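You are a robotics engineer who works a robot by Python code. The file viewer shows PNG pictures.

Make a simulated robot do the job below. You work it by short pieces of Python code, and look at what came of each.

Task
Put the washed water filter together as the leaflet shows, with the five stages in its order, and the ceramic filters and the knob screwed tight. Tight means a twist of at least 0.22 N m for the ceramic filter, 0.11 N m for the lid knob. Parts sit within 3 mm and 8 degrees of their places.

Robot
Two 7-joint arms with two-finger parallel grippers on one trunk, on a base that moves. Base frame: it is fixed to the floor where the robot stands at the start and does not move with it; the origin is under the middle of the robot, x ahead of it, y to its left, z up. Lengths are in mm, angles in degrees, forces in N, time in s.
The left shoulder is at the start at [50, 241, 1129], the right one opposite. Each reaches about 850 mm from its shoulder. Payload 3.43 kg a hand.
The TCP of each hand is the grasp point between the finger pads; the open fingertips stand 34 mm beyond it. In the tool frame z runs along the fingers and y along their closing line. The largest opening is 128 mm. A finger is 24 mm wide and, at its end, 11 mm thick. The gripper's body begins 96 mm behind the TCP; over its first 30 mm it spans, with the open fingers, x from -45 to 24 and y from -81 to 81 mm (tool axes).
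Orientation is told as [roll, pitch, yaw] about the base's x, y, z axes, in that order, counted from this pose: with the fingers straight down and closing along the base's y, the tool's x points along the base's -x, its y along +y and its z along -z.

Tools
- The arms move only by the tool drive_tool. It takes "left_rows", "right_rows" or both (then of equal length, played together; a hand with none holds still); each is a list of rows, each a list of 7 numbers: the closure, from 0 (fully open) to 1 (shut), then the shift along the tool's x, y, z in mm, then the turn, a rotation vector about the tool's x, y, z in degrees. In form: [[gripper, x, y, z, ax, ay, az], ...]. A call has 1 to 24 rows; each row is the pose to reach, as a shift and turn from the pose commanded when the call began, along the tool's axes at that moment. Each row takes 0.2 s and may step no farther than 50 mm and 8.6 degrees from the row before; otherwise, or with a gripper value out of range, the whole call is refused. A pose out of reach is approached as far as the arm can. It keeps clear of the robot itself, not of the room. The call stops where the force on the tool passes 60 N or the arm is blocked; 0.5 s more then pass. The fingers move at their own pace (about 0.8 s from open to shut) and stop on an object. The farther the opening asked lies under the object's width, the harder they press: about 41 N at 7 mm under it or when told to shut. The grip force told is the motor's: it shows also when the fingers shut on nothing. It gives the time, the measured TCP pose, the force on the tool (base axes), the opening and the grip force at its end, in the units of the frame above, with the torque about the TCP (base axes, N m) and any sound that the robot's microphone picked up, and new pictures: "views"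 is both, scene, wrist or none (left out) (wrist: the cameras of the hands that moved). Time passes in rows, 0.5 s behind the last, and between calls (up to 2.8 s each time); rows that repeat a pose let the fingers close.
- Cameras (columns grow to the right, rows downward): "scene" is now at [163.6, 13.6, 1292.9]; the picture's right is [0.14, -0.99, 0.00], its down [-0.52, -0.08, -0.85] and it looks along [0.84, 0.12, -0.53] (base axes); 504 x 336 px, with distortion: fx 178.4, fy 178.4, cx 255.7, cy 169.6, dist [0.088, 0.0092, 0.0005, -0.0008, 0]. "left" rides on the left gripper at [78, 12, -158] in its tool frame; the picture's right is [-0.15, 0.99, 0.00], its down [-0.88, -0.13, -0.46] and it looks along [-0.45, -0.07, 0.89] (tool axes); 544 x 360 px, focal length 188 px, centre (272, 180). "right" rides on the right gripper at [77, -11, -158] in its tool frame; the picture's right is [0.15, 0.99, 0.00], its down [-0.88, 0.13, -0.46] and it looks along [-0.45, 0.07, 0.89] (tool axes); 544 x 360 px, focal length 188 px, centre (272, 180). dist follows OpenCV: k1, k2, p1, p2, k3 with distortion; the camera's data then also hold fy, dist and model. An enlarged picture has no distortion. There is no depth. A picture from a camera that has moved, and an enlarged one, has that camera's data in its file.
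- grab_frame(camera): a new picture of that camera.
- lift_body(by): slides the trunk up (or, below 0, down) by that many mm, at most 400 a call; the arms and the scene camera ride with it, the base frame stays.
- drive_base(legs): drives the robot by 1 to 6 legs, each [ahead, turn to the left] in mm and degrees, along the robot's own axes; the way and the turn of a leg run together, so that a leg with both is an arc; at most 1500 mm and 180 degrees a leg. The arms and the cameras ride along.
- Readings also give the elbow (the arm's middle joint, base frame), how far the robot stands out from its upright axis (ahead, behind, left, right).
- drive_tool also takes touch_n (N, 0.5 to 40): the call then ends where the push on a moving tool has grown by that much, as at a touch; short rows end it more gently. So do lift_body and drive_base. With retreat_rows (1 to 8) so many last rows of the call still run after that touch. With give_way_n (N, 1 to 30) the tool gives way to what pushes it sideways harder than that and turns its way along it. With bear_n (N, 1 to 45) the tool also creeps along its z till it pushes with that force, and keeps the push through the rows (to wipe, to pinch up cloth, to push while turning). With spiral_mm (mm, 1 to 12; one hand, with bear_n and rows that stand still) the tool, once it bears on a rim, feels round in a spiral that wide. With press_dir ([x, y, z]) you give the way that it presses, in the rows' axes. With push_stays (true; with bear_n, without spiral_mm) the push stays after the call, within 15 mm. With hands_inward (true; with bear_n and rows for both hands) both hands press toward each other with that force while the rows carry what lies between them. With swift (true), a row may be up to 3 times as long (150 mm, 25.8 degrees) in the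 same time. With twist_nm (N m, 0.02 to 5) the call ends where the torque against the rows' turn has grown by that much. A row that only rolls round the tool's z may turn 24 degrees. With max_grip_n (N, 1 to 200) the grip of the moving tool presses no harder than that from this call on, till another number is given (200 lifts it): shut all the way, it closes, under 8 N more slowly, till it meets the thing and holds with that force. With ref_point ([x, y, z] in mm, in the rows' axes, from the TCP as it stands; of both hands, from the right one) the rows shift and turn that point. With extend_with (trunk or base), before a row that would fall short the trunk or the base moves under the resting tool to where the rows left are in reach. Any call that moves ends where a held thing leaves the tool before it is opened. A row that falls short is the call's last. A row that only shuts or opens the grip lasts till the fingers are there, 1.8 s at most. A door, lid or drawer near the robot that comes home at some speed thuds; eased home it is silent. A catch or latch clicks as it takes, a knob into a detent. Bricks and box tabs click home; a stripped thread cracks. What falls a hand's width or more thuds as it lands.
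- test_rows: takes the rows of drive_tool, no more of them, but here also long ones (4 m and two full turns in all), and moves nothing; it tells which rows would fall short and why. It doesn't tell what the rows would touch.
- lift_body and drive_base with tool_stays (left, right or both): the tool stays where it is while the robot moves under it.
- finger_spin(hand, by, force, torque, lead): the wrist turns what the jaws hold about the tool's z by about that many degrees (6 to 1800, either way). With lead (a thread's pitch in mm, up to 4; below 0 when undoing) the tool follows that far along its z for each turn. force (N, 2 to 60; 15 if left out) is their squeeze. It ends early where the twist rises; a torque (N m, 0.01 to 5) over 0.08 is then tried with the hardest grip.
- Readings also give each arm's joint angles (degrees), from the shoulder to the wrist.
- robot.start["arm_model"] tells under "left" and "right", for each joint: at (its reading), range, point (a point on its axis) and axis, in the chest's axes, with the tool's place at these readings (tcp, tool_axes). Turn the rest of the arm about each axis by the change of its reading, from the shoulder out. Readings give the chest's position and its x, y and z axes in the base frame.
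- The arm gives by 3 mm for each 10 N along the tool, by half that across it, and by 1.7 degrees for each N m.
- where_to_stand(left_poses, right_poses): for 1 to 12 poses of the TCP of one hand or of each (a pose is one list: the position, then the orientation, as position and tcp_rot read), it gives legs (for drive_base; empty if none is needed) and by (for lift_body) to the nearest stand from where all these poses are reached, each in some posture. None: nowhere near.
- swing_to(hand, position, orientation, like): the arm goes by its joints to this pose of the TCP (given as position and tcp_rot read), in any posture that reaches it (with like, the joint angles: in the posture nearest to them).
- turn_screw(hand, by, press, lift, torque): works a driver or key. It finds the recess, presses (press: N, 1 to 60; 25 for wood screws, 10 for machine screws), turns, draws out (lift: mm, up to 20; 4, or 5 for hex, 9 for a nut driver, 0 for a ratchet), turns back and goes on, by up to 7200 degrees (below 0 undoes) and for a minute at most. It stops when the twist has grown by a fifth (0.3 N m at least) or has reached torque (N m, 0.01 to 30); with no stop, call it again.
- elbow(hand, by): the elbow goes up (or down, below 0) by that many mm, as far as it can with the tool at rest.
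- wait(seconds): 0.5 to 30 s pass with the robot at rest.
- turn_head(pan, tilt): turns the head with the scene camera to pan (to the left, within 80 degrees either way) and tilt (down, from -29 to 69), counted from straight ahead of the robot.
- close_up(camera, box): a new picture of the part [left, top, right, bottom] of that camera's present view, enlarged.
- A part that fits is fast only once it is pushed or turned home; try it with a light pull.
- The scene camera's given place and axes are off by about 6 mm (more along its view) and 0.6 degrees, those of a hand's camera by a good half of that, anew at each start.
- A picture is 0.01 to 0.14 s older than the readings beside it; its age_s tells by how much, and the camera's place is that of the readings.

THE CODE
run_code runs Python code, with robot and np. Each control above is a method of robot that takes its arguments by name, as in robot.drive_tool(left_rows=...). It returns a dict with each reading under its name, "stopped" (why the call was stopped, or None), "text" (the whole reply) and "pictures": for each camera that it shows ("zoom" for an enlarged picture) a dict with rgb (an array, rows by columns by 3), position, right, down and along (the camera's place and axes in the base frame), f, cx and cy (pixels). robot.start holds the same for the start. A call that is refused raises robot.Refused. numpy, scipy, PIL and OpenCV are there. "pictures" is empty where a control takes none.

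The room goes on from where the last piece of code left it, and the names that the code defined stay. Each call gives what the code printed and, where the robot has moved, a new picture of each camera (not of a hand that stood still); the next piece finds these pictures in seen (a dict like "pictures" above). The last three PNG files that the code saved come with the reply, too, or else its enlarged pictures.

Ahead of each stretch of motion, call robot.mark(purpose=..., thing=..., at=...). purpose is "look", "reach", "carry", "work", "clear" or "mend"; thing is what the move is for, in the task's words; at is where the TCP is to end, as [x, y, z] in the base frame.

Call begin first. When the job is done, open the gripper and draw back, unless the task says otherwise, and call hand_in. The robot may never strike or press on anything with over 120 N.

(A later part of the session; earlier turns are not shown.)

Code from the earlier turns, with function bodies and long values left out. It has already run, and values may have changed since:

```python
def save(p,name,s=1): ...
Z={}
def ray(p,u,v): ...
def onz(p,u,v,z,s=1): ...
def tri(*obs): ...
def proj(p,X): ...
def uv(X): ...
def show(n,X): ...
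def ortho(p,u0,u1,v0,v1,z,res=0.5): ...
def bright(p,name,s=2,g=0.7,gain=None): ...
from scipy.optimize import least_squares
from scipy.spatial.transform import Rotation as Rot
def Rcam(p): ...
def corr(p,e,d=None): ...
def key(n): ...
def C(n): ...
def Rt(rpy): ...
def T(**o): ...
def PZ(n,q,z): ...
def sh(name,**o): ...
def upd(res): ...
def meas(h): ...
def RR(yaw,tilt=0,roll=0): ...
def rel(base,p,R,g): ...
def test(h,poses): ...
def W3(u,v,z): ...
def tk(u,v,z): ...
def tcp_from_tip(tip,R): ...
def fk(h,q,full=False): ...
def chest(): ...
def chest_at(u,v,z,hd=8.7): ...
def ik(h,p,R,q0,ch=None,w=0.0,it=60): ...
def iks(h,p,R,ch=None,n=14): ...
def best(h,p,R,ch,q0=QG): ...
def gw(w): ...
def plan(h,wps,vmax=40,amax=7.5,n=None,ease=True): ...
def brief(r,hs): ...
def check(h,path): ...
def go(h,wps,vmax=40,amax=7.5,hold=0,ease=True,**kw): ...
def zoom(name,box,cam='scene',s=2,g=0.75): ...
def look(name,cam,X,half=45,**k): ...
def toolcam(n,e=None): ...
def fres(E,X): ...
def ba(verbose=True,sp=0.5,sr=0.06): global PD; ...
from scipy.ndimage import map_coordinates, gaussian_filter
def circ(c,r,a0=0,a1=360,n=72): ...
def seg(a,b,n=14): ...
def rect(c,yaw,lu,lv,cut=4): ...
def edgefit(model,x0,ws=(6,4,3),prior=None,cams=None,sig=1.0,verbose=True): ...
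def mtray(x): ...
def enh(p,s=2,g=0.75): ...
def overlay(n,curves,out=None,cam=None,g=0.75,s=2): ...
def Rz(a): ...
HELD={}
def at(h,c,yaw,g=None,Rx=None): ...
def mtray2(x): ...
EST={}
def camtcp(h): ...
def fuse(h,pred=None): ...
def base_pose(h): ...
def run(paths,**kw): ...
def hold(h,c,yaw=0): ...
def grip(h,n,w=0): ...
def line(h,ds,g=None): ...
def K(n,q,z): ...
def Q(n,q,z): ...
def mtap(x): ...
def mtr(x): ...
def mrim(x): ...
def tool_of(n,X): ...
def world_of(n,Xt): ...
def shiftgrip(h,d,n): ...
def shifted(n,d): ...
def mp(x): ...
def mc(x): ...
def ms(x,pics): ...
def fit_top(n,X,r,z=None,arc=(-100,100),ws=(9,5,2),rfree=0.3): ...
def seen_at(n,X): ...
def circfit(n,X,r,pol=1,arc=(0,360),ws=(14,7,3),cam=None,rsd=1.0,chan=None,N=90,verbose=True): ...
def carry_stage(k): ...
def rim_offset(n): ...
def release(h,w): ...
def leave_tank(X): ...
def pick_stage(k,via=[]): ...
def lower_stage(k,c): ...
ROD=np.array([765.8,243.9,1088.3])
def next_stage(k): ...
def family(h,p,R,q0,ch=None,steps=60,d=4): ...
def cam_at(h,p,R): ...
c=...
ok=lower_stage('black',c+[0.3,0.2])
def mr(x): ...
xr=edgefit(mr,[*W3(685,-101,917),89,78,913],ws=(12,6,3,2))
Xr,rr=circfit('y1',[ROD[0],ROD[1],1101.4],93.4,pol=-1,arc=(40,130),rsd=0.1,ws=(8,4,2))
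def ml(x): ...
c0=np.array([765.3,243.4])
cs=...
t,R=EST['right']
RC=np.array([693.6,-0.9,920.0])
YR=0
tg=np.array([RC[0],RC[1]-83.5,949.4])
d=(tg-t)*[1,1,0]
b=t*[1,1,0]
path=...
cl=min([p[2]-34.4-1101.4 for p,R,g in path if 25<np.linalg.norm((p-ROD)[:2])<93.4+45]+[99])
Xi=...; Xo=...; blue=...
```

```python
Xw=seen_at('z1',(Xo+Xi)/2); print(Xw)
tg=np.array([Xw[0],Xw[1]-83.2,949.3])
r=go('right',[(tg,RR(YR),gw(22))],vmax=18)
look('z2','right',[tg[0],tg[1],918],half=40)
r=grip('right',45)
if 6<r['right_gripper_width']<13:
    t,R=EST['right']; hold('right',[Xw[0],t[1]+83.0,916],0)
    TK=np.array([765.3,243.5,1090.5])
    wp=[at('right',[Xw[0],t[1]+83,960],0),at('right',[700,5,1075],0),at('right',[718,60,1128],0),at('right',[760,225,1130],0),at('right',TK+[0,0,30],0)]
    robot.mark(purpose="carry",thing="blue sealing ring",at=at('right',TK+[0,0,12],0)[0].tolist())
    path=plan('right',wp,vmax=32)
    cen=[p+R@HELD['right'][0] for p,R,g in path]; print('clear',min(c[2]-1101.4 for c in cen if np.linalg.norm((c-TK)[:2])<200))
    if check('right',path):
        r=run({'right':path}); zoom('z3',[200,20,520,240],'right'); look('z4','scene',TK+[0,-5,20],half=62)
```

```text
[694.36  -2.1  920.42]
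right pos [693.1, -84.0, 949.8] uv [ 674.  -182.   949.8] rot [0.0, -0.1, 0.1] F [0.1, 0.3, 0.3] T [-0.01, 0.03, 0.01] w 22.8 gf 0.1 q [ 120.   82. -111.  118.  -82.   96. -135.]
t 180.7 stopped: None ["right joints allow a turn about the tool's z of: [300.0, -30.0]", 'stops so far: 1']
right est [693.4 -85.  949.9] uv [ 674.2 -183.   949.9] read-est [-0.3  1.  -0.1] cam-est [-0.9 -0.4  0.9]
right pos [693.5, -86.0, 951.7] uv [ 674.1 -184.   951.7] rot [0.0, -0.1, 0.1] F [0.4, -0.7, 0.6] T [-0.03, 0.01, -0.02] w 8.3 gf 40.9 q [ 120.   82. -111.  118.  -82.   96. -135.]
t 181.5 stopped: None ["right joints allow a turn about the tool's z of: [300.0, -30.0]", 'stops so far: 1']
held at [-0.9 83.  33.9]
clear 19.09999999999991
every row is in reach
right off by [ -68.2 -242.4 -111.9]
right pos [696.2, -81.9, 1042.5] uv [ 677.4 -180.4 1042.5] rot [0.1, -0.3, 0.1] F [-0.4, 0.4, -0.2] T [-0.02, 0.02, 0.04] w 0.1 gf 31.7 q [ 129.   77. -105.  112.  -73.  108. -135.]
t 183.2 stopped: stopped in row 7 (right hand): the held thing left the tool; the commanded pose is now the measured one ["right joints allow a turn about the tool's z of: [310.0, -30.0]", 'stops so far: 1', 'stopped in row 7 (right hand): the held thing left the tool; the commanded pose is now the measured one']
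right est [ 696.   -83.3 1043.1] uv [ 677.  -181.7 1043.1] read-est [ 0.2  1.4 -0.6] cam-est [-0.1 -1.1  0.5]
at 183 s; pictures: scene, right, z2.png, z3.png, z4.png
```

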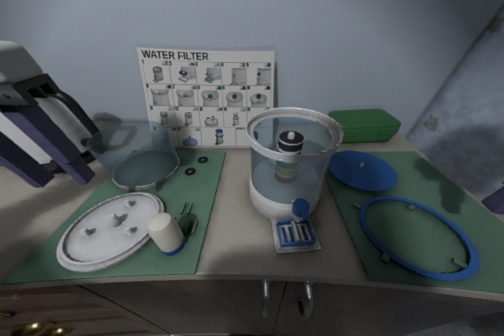

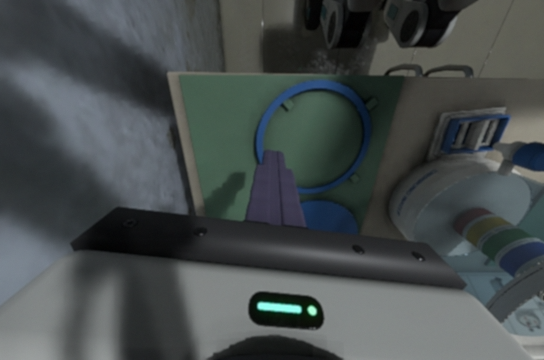

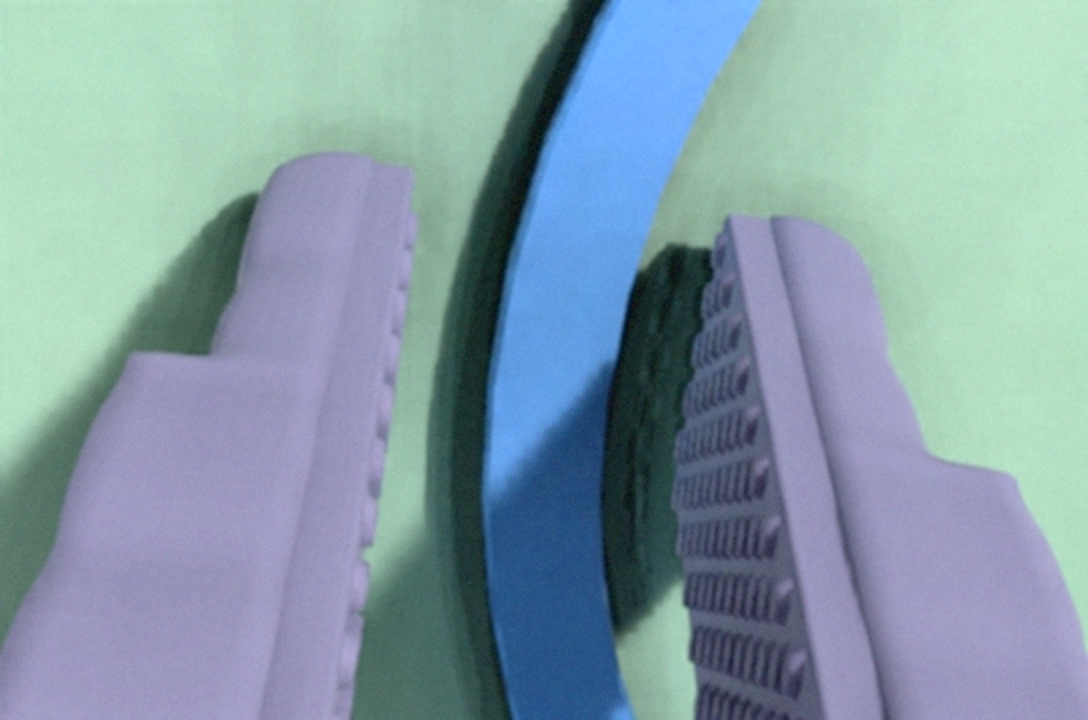

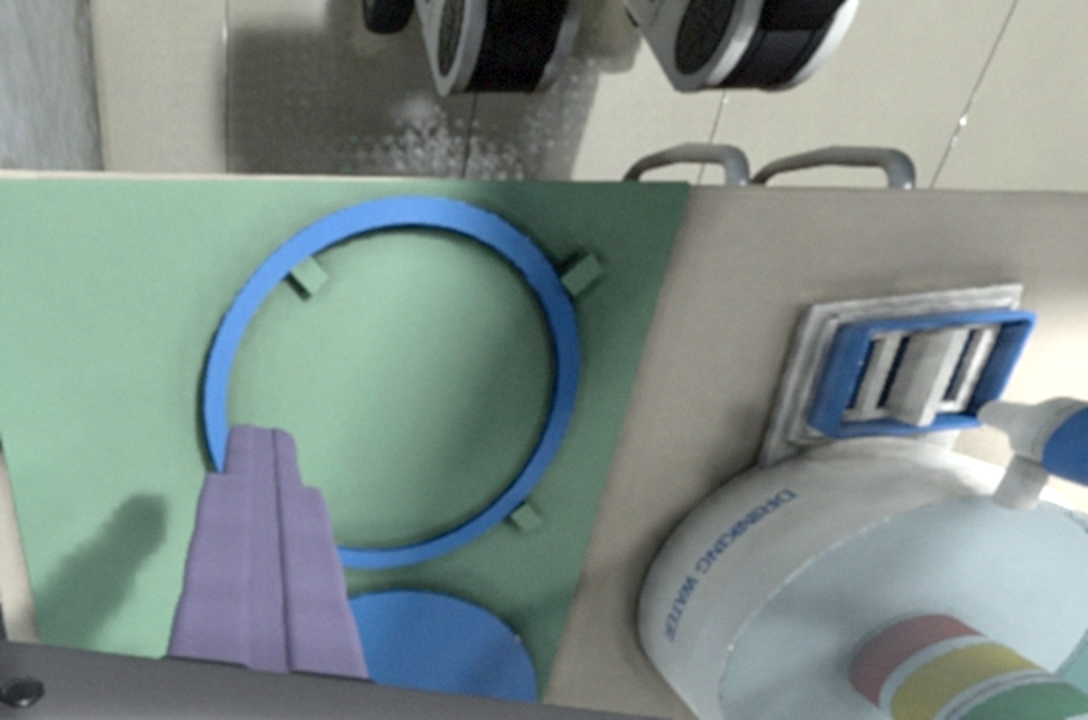

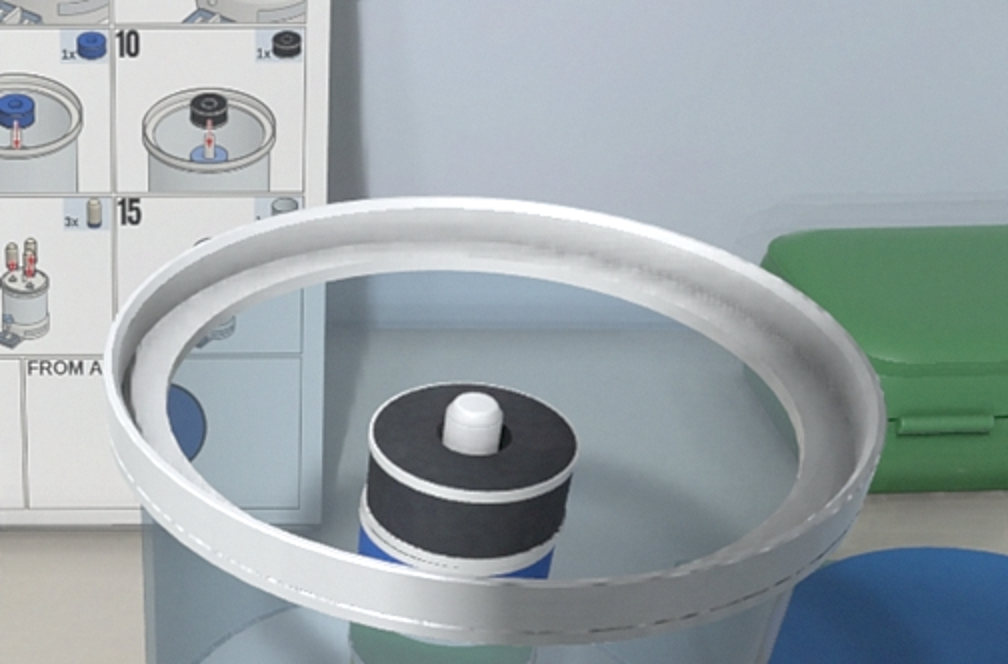

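```python
zoom('z5',[235,70,400,205],'right'); look('z6','scene',W3(686,-110,915),half=70); zoom('z7',[0,100,120,200],'left')
```

```text
at 183 s; pictures: z5.png, z6.png, z7.png
```

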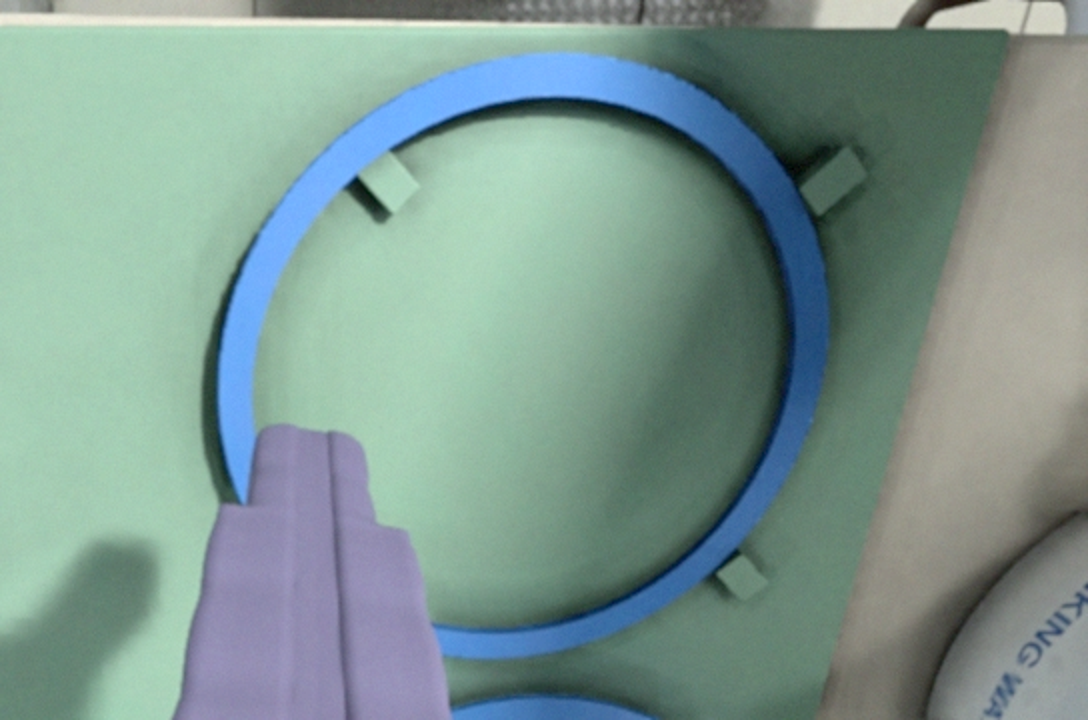

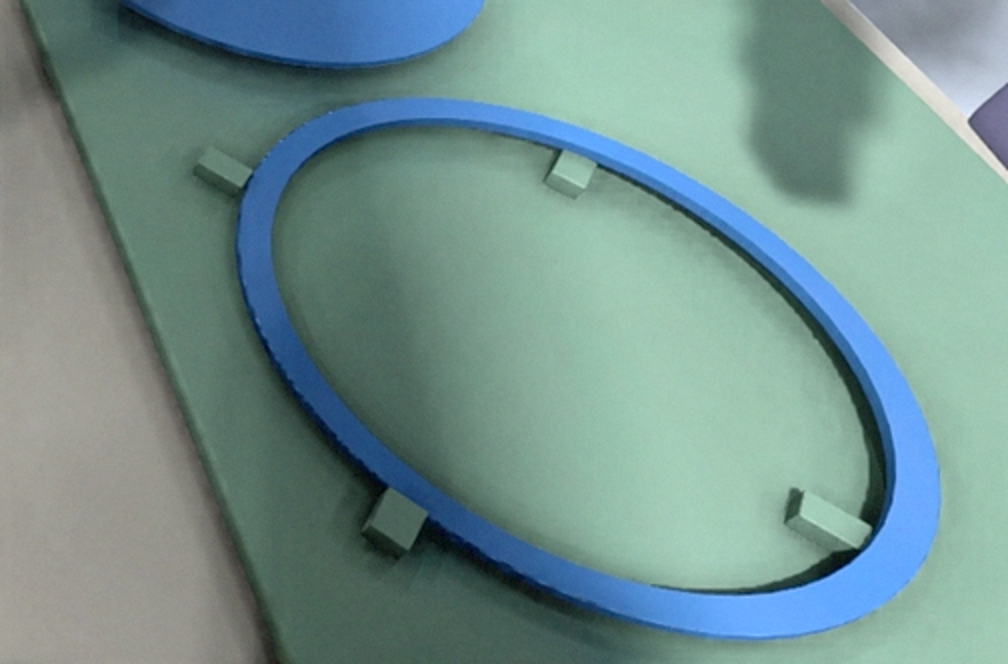

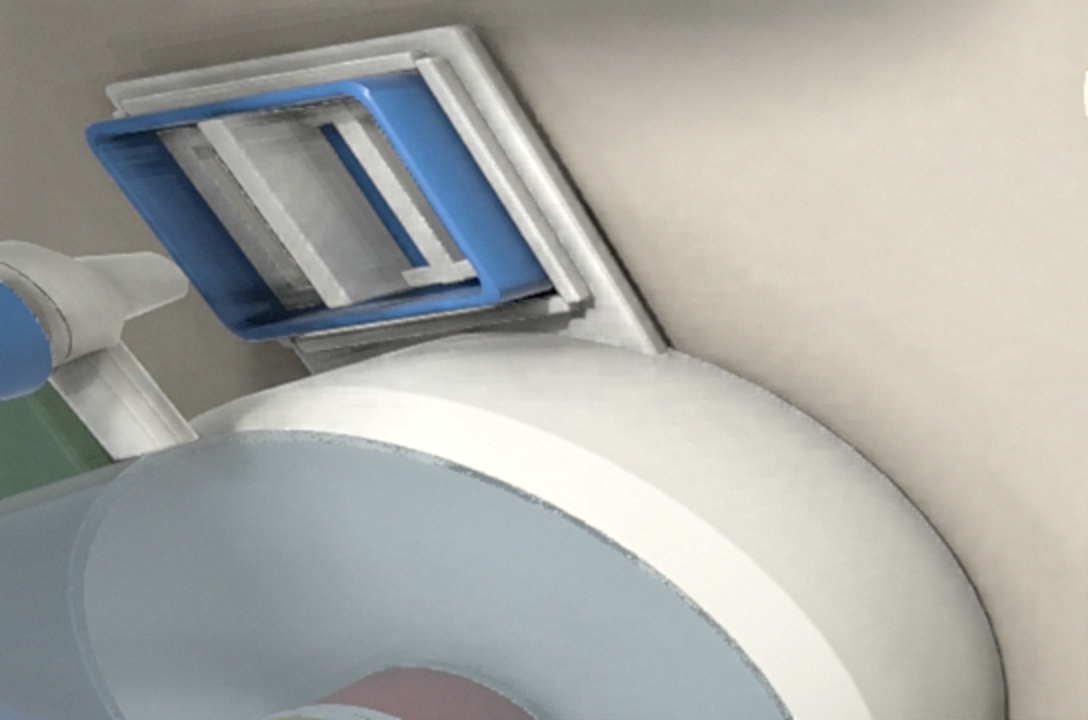

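```python
sh('rest FL corner',z5=(848,146),z6=(403,541))
sh('rest FL c2',z5=(868,174),z6=(362,527))
sh('rest FR c',z5=(420,184),z6=(785,518))
sh('rest FR c2',z5=(393,215),z6=(804,488))
sh('rest BL c',z5=(768,580),z6=(194,164))
sh('rest BL c2',z5=(742,602),z6=(213,146))
def tring(x,r,dz=0,a0=0,a1=360,n=72):
    R=Rot.from_euler('xy',x[3:5],degrees=True).as_matrix(); return x[:3]+circ([0,0,dz],r,a0,a1,n)@R.T
def mr(x): return [('z5',tring(x,x[5],0,-20,180)),('z5',tring(x,x[6],0,150,270)),('z5',tring(x,x[6],-x[7],10,90)),('z6',tring(x,x[5],0,-130,30)),('z6',tring(x,x[6],0,70,190)),('z6',tring(x,x[6],-x[7],-100,-10)),('z6',tring(x,x[6],0,-90,-20))]
xr=edgefit(mr,[694,-16,915,-2.5,0,88.5,78,4],ws=(14,8,4,2),prior=[30,30,9,5,5,1,1,1])
for n in('z5','z6'): overlay(n,[tring(xr,xr[5],n=100),tring(xr,xr[6],n=100),tring(xr,xr[6],-xr[7],n=100)],'o_'+n+'.png')
print(tring(xr,83,n=9).round(1))
```

```text
rest FL corner [619.5  48.8 914.8] uv [620.1 -40.1 914.8] [1.6, 1.6]
rest FL c2 [624.2  57.5 912.3] uv [626.  -32.1 912.3] [0.4, 0.4]
rest FR c [645.  -59.9 910.2] uv [ 629.9 -151.3  910.2] [1.0, 1.0]
rest FR c2 [653.1 -66.2 914.1] uv [ 637.  -158.7  914.1] [0.6, 0.6]
rest BL c [744.8  74.8 912.6] uv [747.9 -32.2 912.6] [0.6, 0.6]
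rest BL c2 [752.3  67.8 914.8] uv [754.3 -40.2 914.8] [0.2, 0.2]
fit [698.6  -16.98 907.39  -3.1   -0.96  81.28  81.36   0.11] med res 0.19
[[781.6 -17.  908.8]
 [757.3  41.6 905.2]
 [698.7  65.9 902.9]
 [640.   41.6 903.2]
 [615.6 -17.  906. ]
 [639.9 -75.6 909.6]
 [698.5 -99.9 911.9]
 [757.2 -75.6 911.5]
 [781.6 -17.  908.8]]
at 183 s; pictures: o_z5.png, o_z6.png
```

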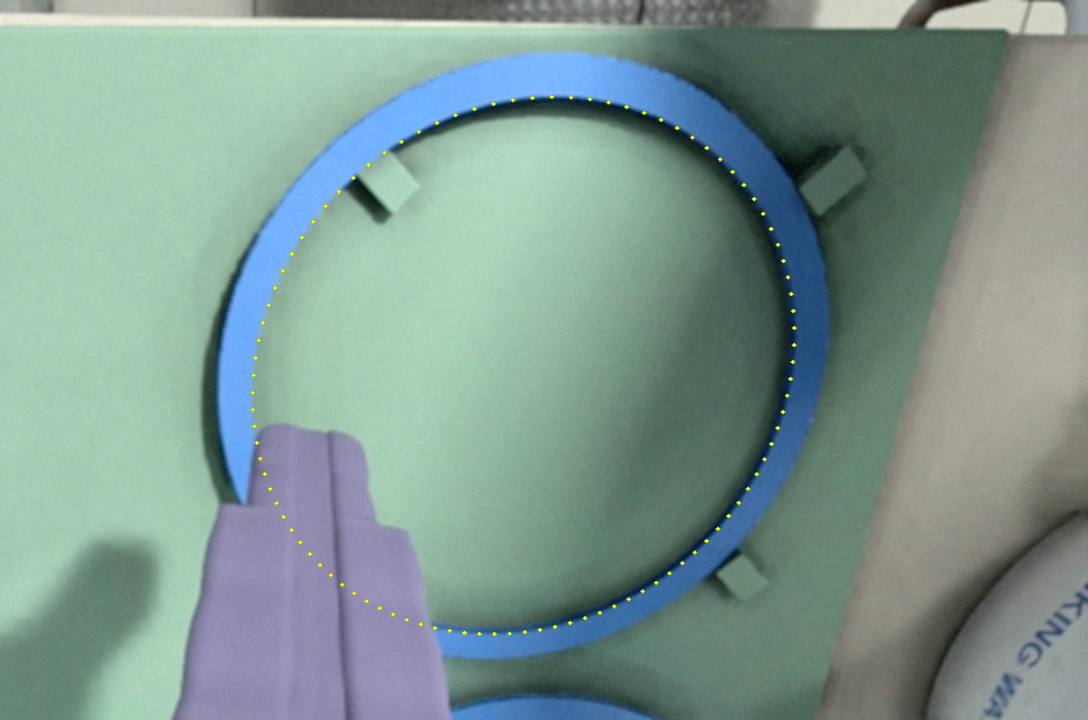

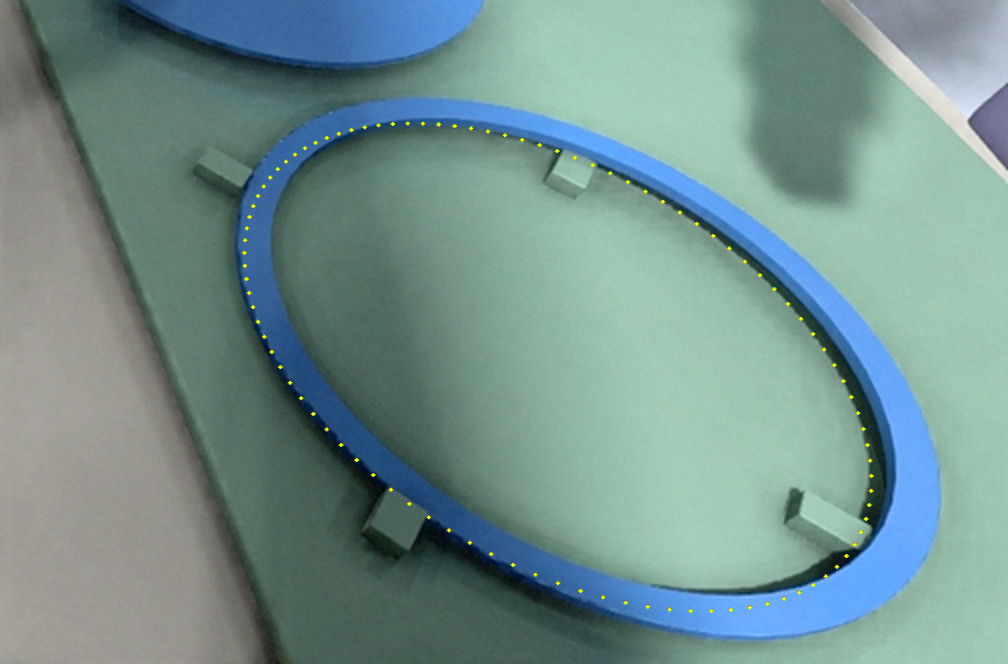

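```python
Xo,ro=circfit('z5',[694,-16,915.6],88.5,pol=-1,chan=blue,arc=(-20,270),ws=(14,6,3)); Xw=seen_at('z5',Xo); print(Xw)
Xi,ri=circfit('z5',[*Xo[:2],919],78,pol=1,chan=blue,arc=(215,270),ws=(14,6,3),rsd=0.1); print(seen_at('z5',Xi))
tg=np.array([Xw[0],Xw[1]-83.0,943.8])
robot.mark(purpose="mend",thing="blue sealing ring",at=tg.tolist())
r=go('right',[(tg+[0,0,45],RR(YR),gw(26)),(tg+[0,0,14],RR(YR),gw(24))],vmax=25)
look('z8','right',[tg[0],tg[1],918],half=40)
r=run({'right':line('right',[(tg-EST['right'][0])*[1,1,0]+[0,0,-z] for z in (4,8,11,13,EST['right'][0][2]-943.3)])},touch_n=4)
look('z9','scene',[tg[0],tg[1],918],half=30)
```

```text
z5 circle [695.75 -20.46  88.38] med 0.57 used 82
[695.98 -19.3  915.19]
z5 circle [696.01 -19.75  78.  ] med 0.01 used 90
[696.23 -18.59 918.59]
right pos [697.4, -101.2, 956.3] uv [ 675.8 -199.6  956.3] rot [0.0, -0.2, 0.1] F [-0.1, 0.3, 0.4] T [0.0, 0.02, -0.01] w 24.7 gf 0.0 q [ 120.   84. -109.  116.  -82.   98. -138.]
t 184.6 stopped: None ["right joints allow a turn about the tool's z of: [310.0, -30.0]", 'stops so far: 1']
right est [ 696.5 -101.7  956.9] uv [ 674.8 -200.   956.9] read-est [ 0.9  0.5 -0.6] cam-est [-0.1  0.3 -0.7]
right pos [695.9, -101.1, 944.1] uv [ 674.4 -199.3  944.1] rot [0.1, -0.2, 0.0] F [0.2, -0.3, 0.1] T [0.0, 0.0, 0.0] w 24.7 gf 0.0 q [ 118.   84. -109.  117.  -84.   96. -139.]
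t 185.9 stopped: None ["right joints allow a turn about the tool's z of: [310.0, -30.0]", 'stops so far: 1']
right est [ 695.7 -101.9  943.6] uv [ 674.1 -200.1  943.6] read-est [0.2 0.8 0.5] cam-est [-0.4 -0.1 -0.1]
at 186 s; pictures: scene, right, z8.png, z9.png
```

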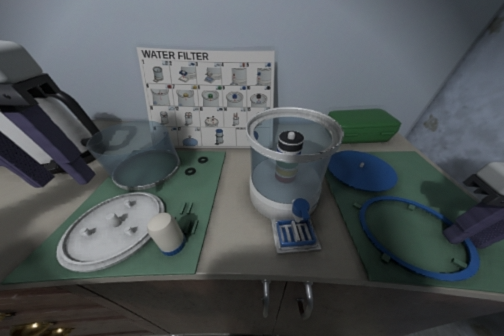

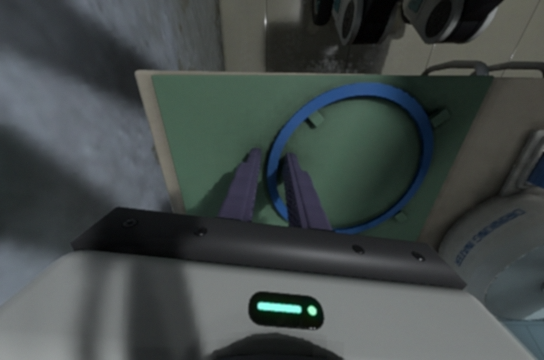

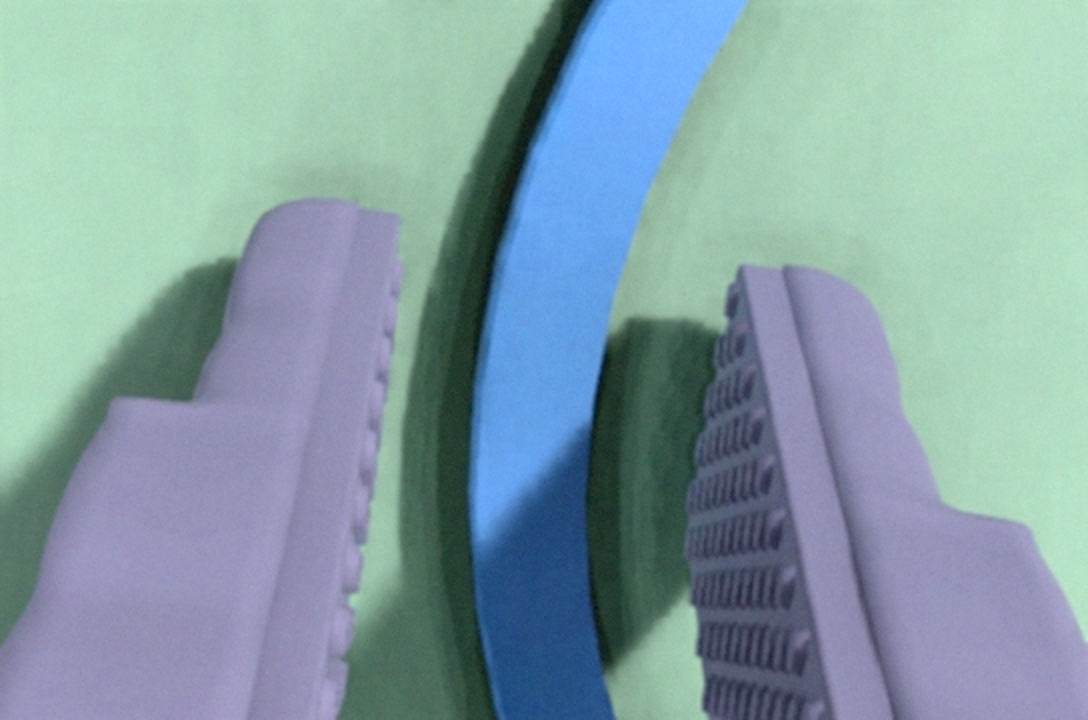

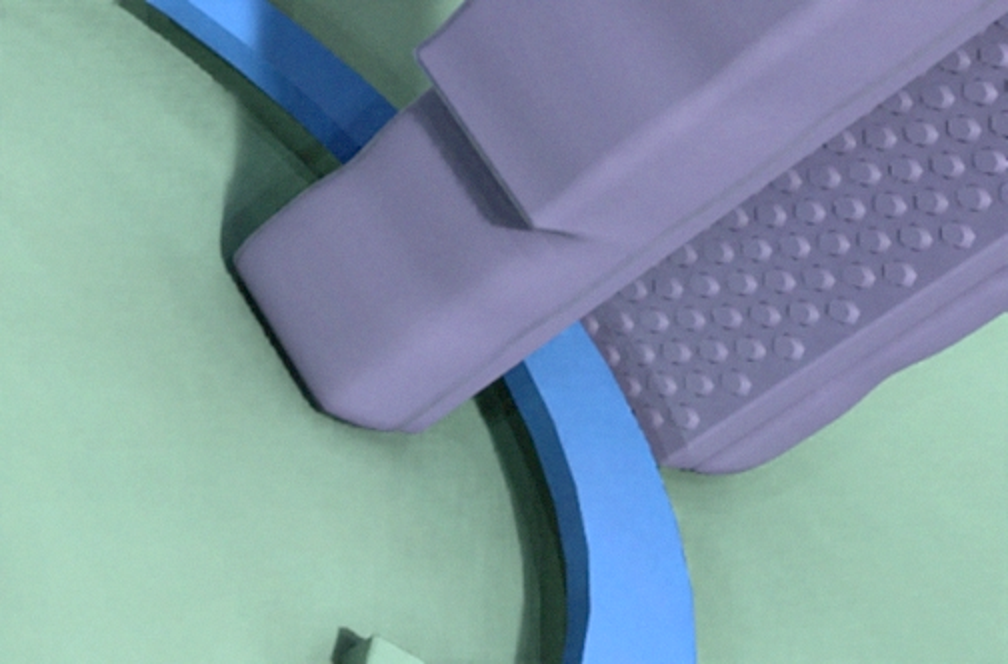

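```python
look('z10','right',[tg[0],tg[1],918],half=40)
Xi,ri=circfit('z10',[Xw[0],Xw[1],919],78,pol=1,chan=blue,arc=(240,262),ws=(20,8,3),rsd=0.02)
Xo,ro=circfit('z10',[Xw[0],Xw[1],919],88.4,pol=-1,chan=blue,arc=(240,290),ws=(20,8,3),rsd=0.02)
o=tool_of('z10',Xo+[0,-83.2,0]); print(o); overlay('z10',[circ(Xo,88.4,n=300),circ(Xo,78,n=300)])
r=shiftgrip('right',[0,float(np.clip(o[1],-3,3)),0],45)
if 7<r['right_gripper_width']<13:
    r=go('right',[(EST['right'][0]+[0,0,30],EST['right'][1])],vmax=10)
    zoom('z11',[230,50,480,240],'right'); look('z12','scene',W3(686,-110,940),half=75)
```

```text
z10 circle [696.1  -18.71  78.  ] med 0.0 used 60
z10 circle [695.91 -13.3   93.68] med 0.19 used 66
[-0.57  5.53 24.48]
right pos [695.0, -100.5, 944.1] uv [ 673.6 -198.6  944.1] rot [0.0, -0.2, 0.0] F [0.6, -0.5, 0.3] T [0.0, 0.0, -0.1] w 8.5 gf 41.5 q [ 118.   84. -109.  117.  -84.   96. -138.]
t 186.7 stopped: None ["right joints allow a turn about the tool's z of: [310.0, -30.0]", 'stops so far: 1']
right est [695.4 -99.6 944.1] uv [ 674.1 -197.7  944.1] read-est [-0.4 -0.9 -0. ] cam-est [-0.1 -0.1  0.7]
right pos [695.9, -98.6, 972.3] uv [ 674.7 -196.8  972.3] rot [0.0, -0.2, 0.1] F [-1.1, 0.5, -0.3] T [-0.03, 0.02, 0.0] w 8.1 gf 40.8 q [ 120.   83. -106.  116.  -81.  100. -138.]
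t 188.2 stopped: None ["right joints allow a turn about the tool's z of: [310.0, -30.0]", 'stops so far: 1']
right est [695.7 -99.7 973.6] uv [ 674.4 -197.9  973.6] read-est [ 0.2  1.1 -1.3] cam-est [ 0.2 -1.   0.3]
at 188 s; pictures: scene, right, z10.png, z11.png, z12.png
```

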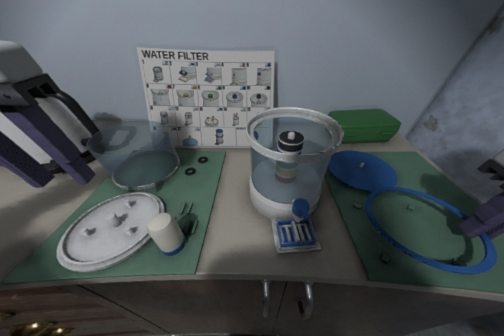

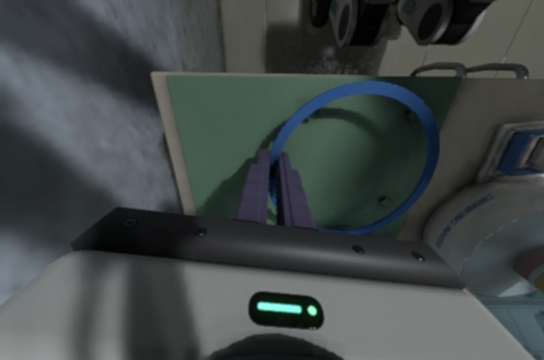

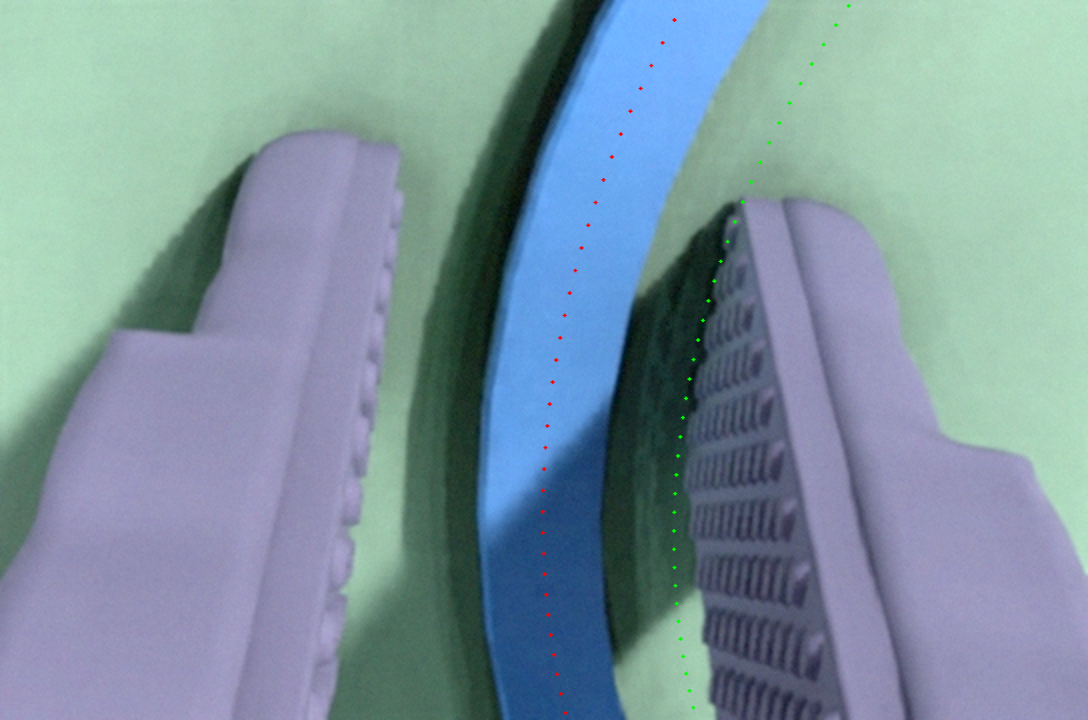

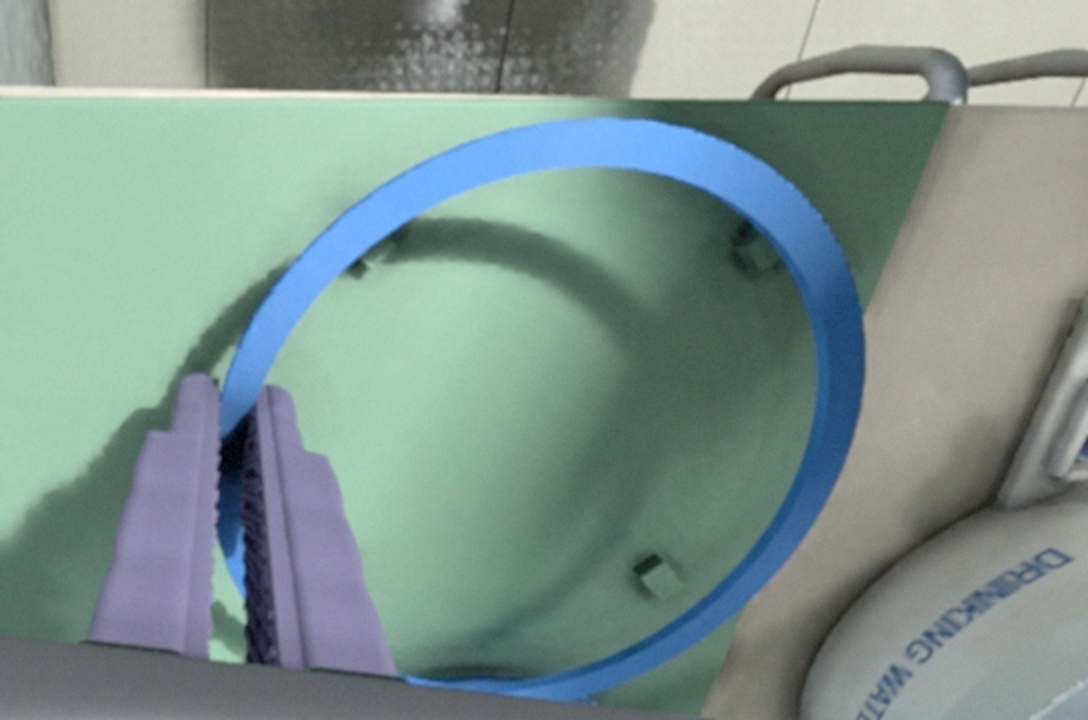

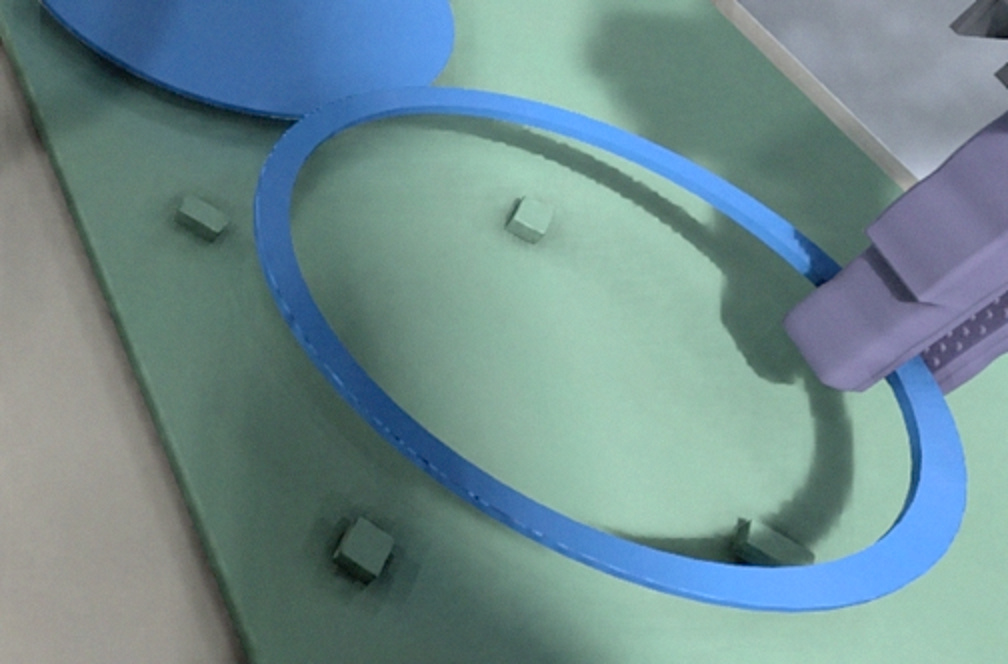

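```python
def tring(x,r,dz=0,a0=0,a1=360,n=72):
    R=Rot.from_euler('xy',x[3:5],degrees=True).as_matrix(); return np.array(x[:3])+circ([0,0,dz],r,a0,a1,n)@R.T
def ringfit(pics,x0,ws=(16,8,4,2),cams={}):
    """tilted ring, by the blue mask's edges; pics: name -> list of (radius, dz, a0, a1, polarity)"""
    x=np.array(x0,float)
    for w in ws:
        D=[]
        for n,L in pics.items():
            p=cams.get(n) or C(n); a=Z[n]['rgb'].astype(float); im=gaussian_filter(np.clip((a[...,2]-(a[...,0]+a[...,1])/2)/(a.sum(2)+15),-0.05,0.16)*600,0.8); H,Wd=im.shape
            for r_,dz,a0,a1,pol in L:
                N=int(abs(a1-a0)/3); q=proj(p,tring(x,r_,dz,a0,a1,N)); t=np.gradient(q,axis=0); t/=np.linalg.norm(t,axis=1,keepdims=True); nn=np.stack([-t[:,1],t[:,0]],1)
                nn*=np.sign(((proj(p,tring(x,r_+1,dz,a0,a1,N))-q)*nn).sum(1))[:,None]
                o=np.arange(-w,w+.01,0.25); S=q[:,None]+o[None,:,None]*nn[:,None]-0.5
                g=gaussian_filter(pol*np.gradient(map_coordinates(im,[S[...,1],S[...,0]],order=1,mode='nearest'),0.25,axis=1),(0,2)); gi=g.argmax(1)
                wt=np.clip(g.max(1)/10,0,1)*(gi>0)*(gi<len(o)-1)*((q[:,0]>2)&(q[:,0]<Wd-2)&(q[:,1]>2)&(q[:,1]<H-2))
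                D.append((p,(r_,dz,a0,a1,N),q+o[gi,None]*nn,nn,wt))
        s=least_squares(lambda y:np.concatenate([((proj(p,tring(y,*a))-q)*nn).sum(1)*wt for p,a,q,nn,wt in D]),x,loss='cauchy',f_scale=0.8); x=s.x
    print('ring',x.round(2),'med',np.median(np.abs(s.fun)).round(2)); return x
t,R=EST['right']
hand_edges=[(88.4,0,-10,170,-1),(78,0,170,250,1),(78,-4,0,120,1),(88.4,-4,190,250,-1)]
xr=ringfit({'z11':hand_edges,'z12':[(88.4,0,-70,0,-1),(88.4,0,215,240,-1),(78,0,80,200,1),(78,-4,-60,10,1),(88.4,-4,110,200,-1)]},[t[0],t[1]+83,948,-1,0])
xh=ringfit({'z11':hand_edges},xr)
for n in('z11','z12'): overlay(n,[tring(xr,88.4,n=100),tring(xr,78,n=100),tring(xr,78,-4,n=50)],'o_'+n+'.png')
print(tool_of('z11',xr[:3]),tool_of('z11',xh[:3]),tool_of('z11',tring(xh,83,0,270,270,1)[0]))
```

```text
ring [695.08 -16.81 952.73  -0.8   -0.1 ] med 0.31
ring [695.03 -17.54 953.49  -1.06  -0.48] med 0.48
[ 0.99 83.88 21.18] [ 1.04 83.15 20.42] [ 0.85  0.16 18.92]
at 188 s; pictures: o_z11.png, o_z12.png
```

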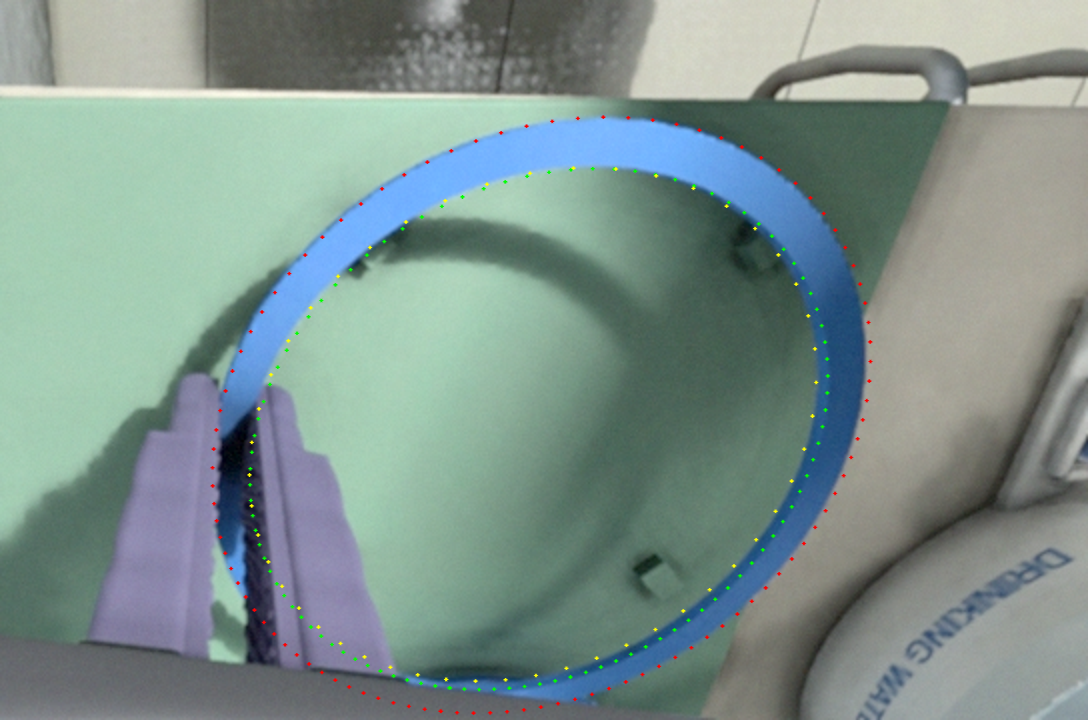

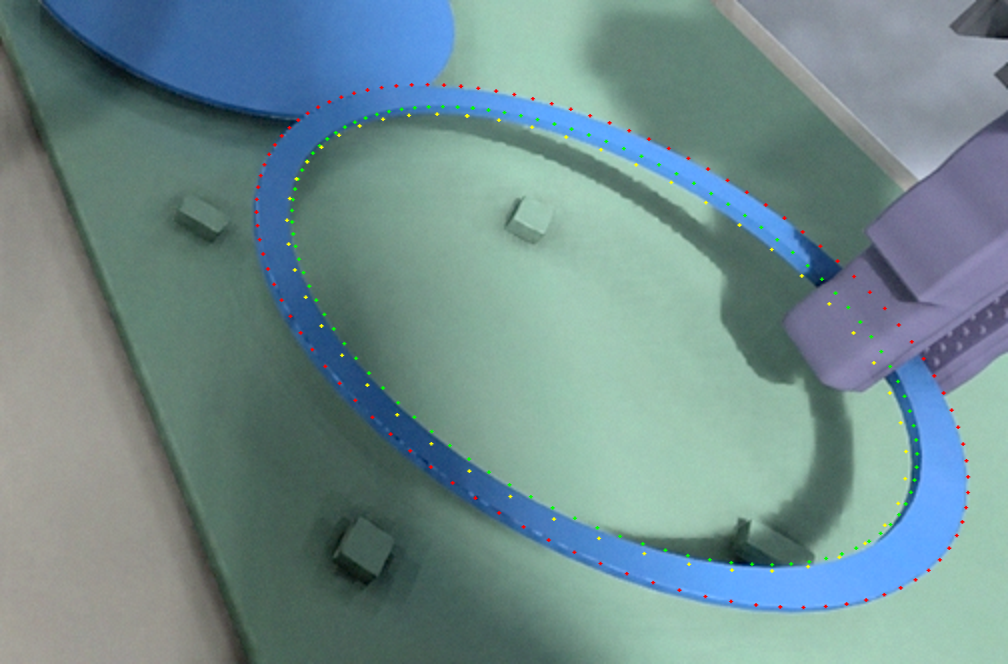

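```python
t,R=EST['right']; o=tool_of('z11',xr[:3])+[0,-0.4,4.5]
Rr=Rot.from_euler('xy',[-1.0,-0.2],degrees=True).as_matrix(); HELD['right']=(o,R.T@Rr)
def Rx(a): return Rot.from_euler('x',a,degrees=True).as_matrix()
c0=t+R@o; TK=np.array([765.3,243.8,1102.0])
wp=[at('right',c0+[0,0,50],0,Rx=Rr),at('right',[700,0,1085],0,Rx=Rr),at('right',[718,62,1132],0,Rx=Rx(-2)),at('right',[758,215,1136],0,Rx=Rx(-6)),at('right',TK+[0,0,17],0,Rx=Rx(-6.8))]
robot.mark(purpose="carry",thing="blue sealing ring",at=at('right',TK,0,Rx=Rx(-6.8))[0].tolist())
path=plan('right',wp,vmax=28)
cen=[p+R@o for p,R,g in path]; print('clear',min(c[2]-1101.4 for c in cen if np.linalg.norm((c-TK)[:2])<195))
if check('right',path):
    r=run({'right':path}); zoom('z13',[215,45,485,240],'right'); look('z14','scene',TK+[0,-5,10],half=58)
```

```text
clear 17.59999999999991
every row is in reach
right pos [765.9, 163.8, 1153.8] uv [ 781.4   52.9 1153.8] rot [-5.7, 0.3, -0.2] F [-0.2, 0.3, -0.3] T [-0.03, 0.02, -0.04] w 8.1 gf 41.0 q [ 134.   22. -112.   74.  -53.  104. -124.]
t 192.3 stopped: None ["right joints allow a turn about the tool's z of: [310.0, -50.0]", 'stops so far: 1']
right est [ 766.3  163.3 1154. ] uv [ 781.8   52.4 1154. ] read-est [-0.4  0.5 -0.2] cam-est [ 0.4 -0.4  1.4]
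at 192 s; pictures: scene, right, z13.png, z14.png
```

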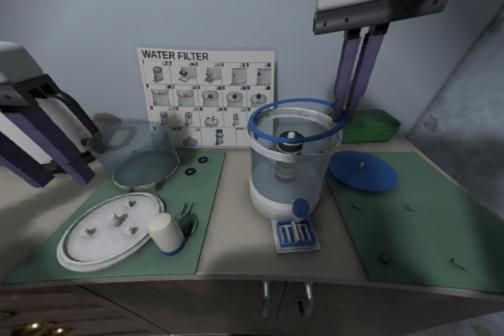

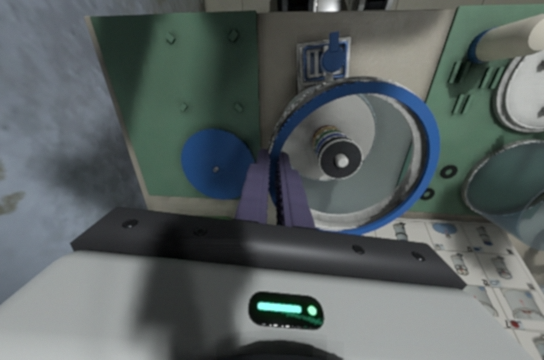

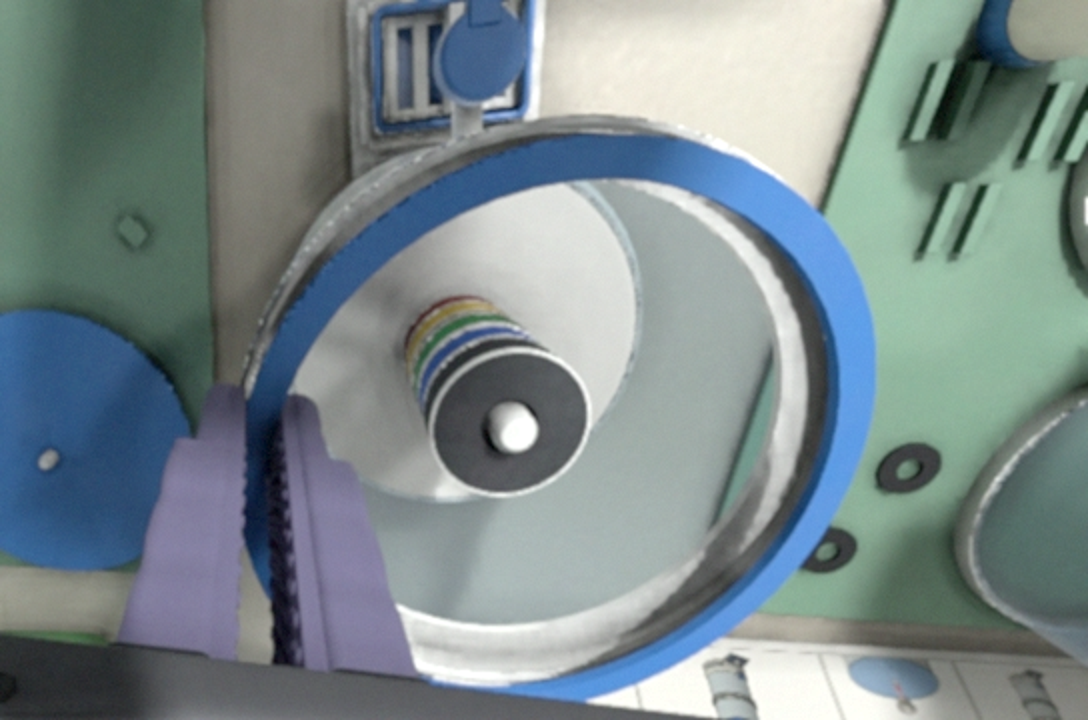

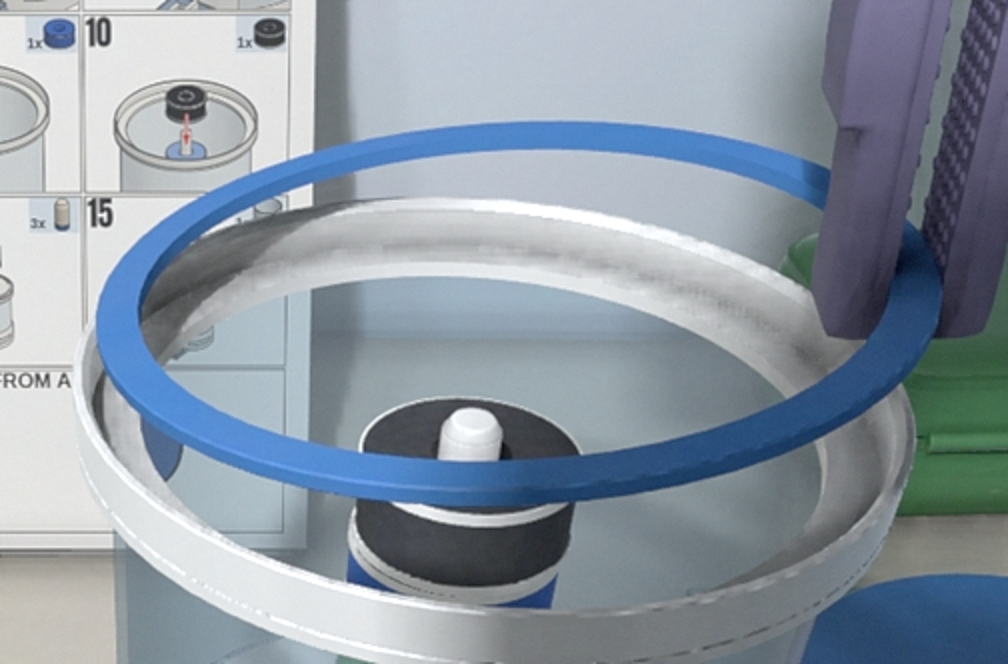

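```python
import inspect
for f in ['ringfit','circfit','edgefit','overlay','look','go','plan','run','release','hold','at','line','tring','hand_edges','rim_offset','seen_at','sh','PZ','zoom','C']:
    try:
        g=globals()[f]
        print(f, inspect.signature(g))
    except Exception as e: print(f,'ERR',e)
print(EST['right'][0], HELD['right'])
print(list(Z.keys())[-10:])
from PIL import Image
for n in ['z13','z14']:
    Image.fromarray(np.clip(Z[n]['rgb'].astype(float)*1.6,0,255).astype(np.uint8)).save(f'{n}.png')
```

```text
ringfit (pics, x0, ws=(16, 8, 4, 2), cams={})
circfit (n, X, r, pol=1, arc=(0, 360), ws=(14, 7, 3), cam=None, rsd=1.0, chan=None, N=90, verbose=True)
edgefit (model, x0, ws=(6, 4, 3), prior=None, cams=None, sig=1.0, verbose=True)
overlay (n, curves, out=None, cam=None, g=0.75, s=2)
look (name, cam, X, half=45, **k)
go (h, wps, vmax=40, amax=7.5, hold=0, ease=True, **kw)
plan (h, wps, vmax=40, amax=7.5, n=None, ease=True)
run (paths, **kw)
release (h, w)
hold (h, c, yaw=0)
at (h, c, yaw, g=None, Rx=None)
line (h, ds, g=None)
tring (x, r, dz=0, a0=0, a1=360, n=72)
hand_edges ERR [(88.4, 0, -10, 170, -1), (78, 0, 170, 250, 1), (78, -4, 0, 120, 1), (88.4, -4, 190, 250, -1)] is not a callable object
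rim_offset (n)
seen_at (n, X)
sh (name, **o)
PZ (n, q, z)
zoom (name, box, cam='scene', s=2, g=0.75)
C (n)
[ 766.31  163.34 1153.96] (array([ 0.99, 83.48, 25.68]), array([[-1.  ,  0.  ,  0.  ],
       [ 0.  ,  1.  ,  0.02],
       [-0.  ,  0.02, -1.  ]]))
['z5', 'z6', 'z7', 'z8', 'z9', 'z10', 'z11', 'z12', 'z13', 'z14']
at 192 s; pictures: z13.png, z14.png
```

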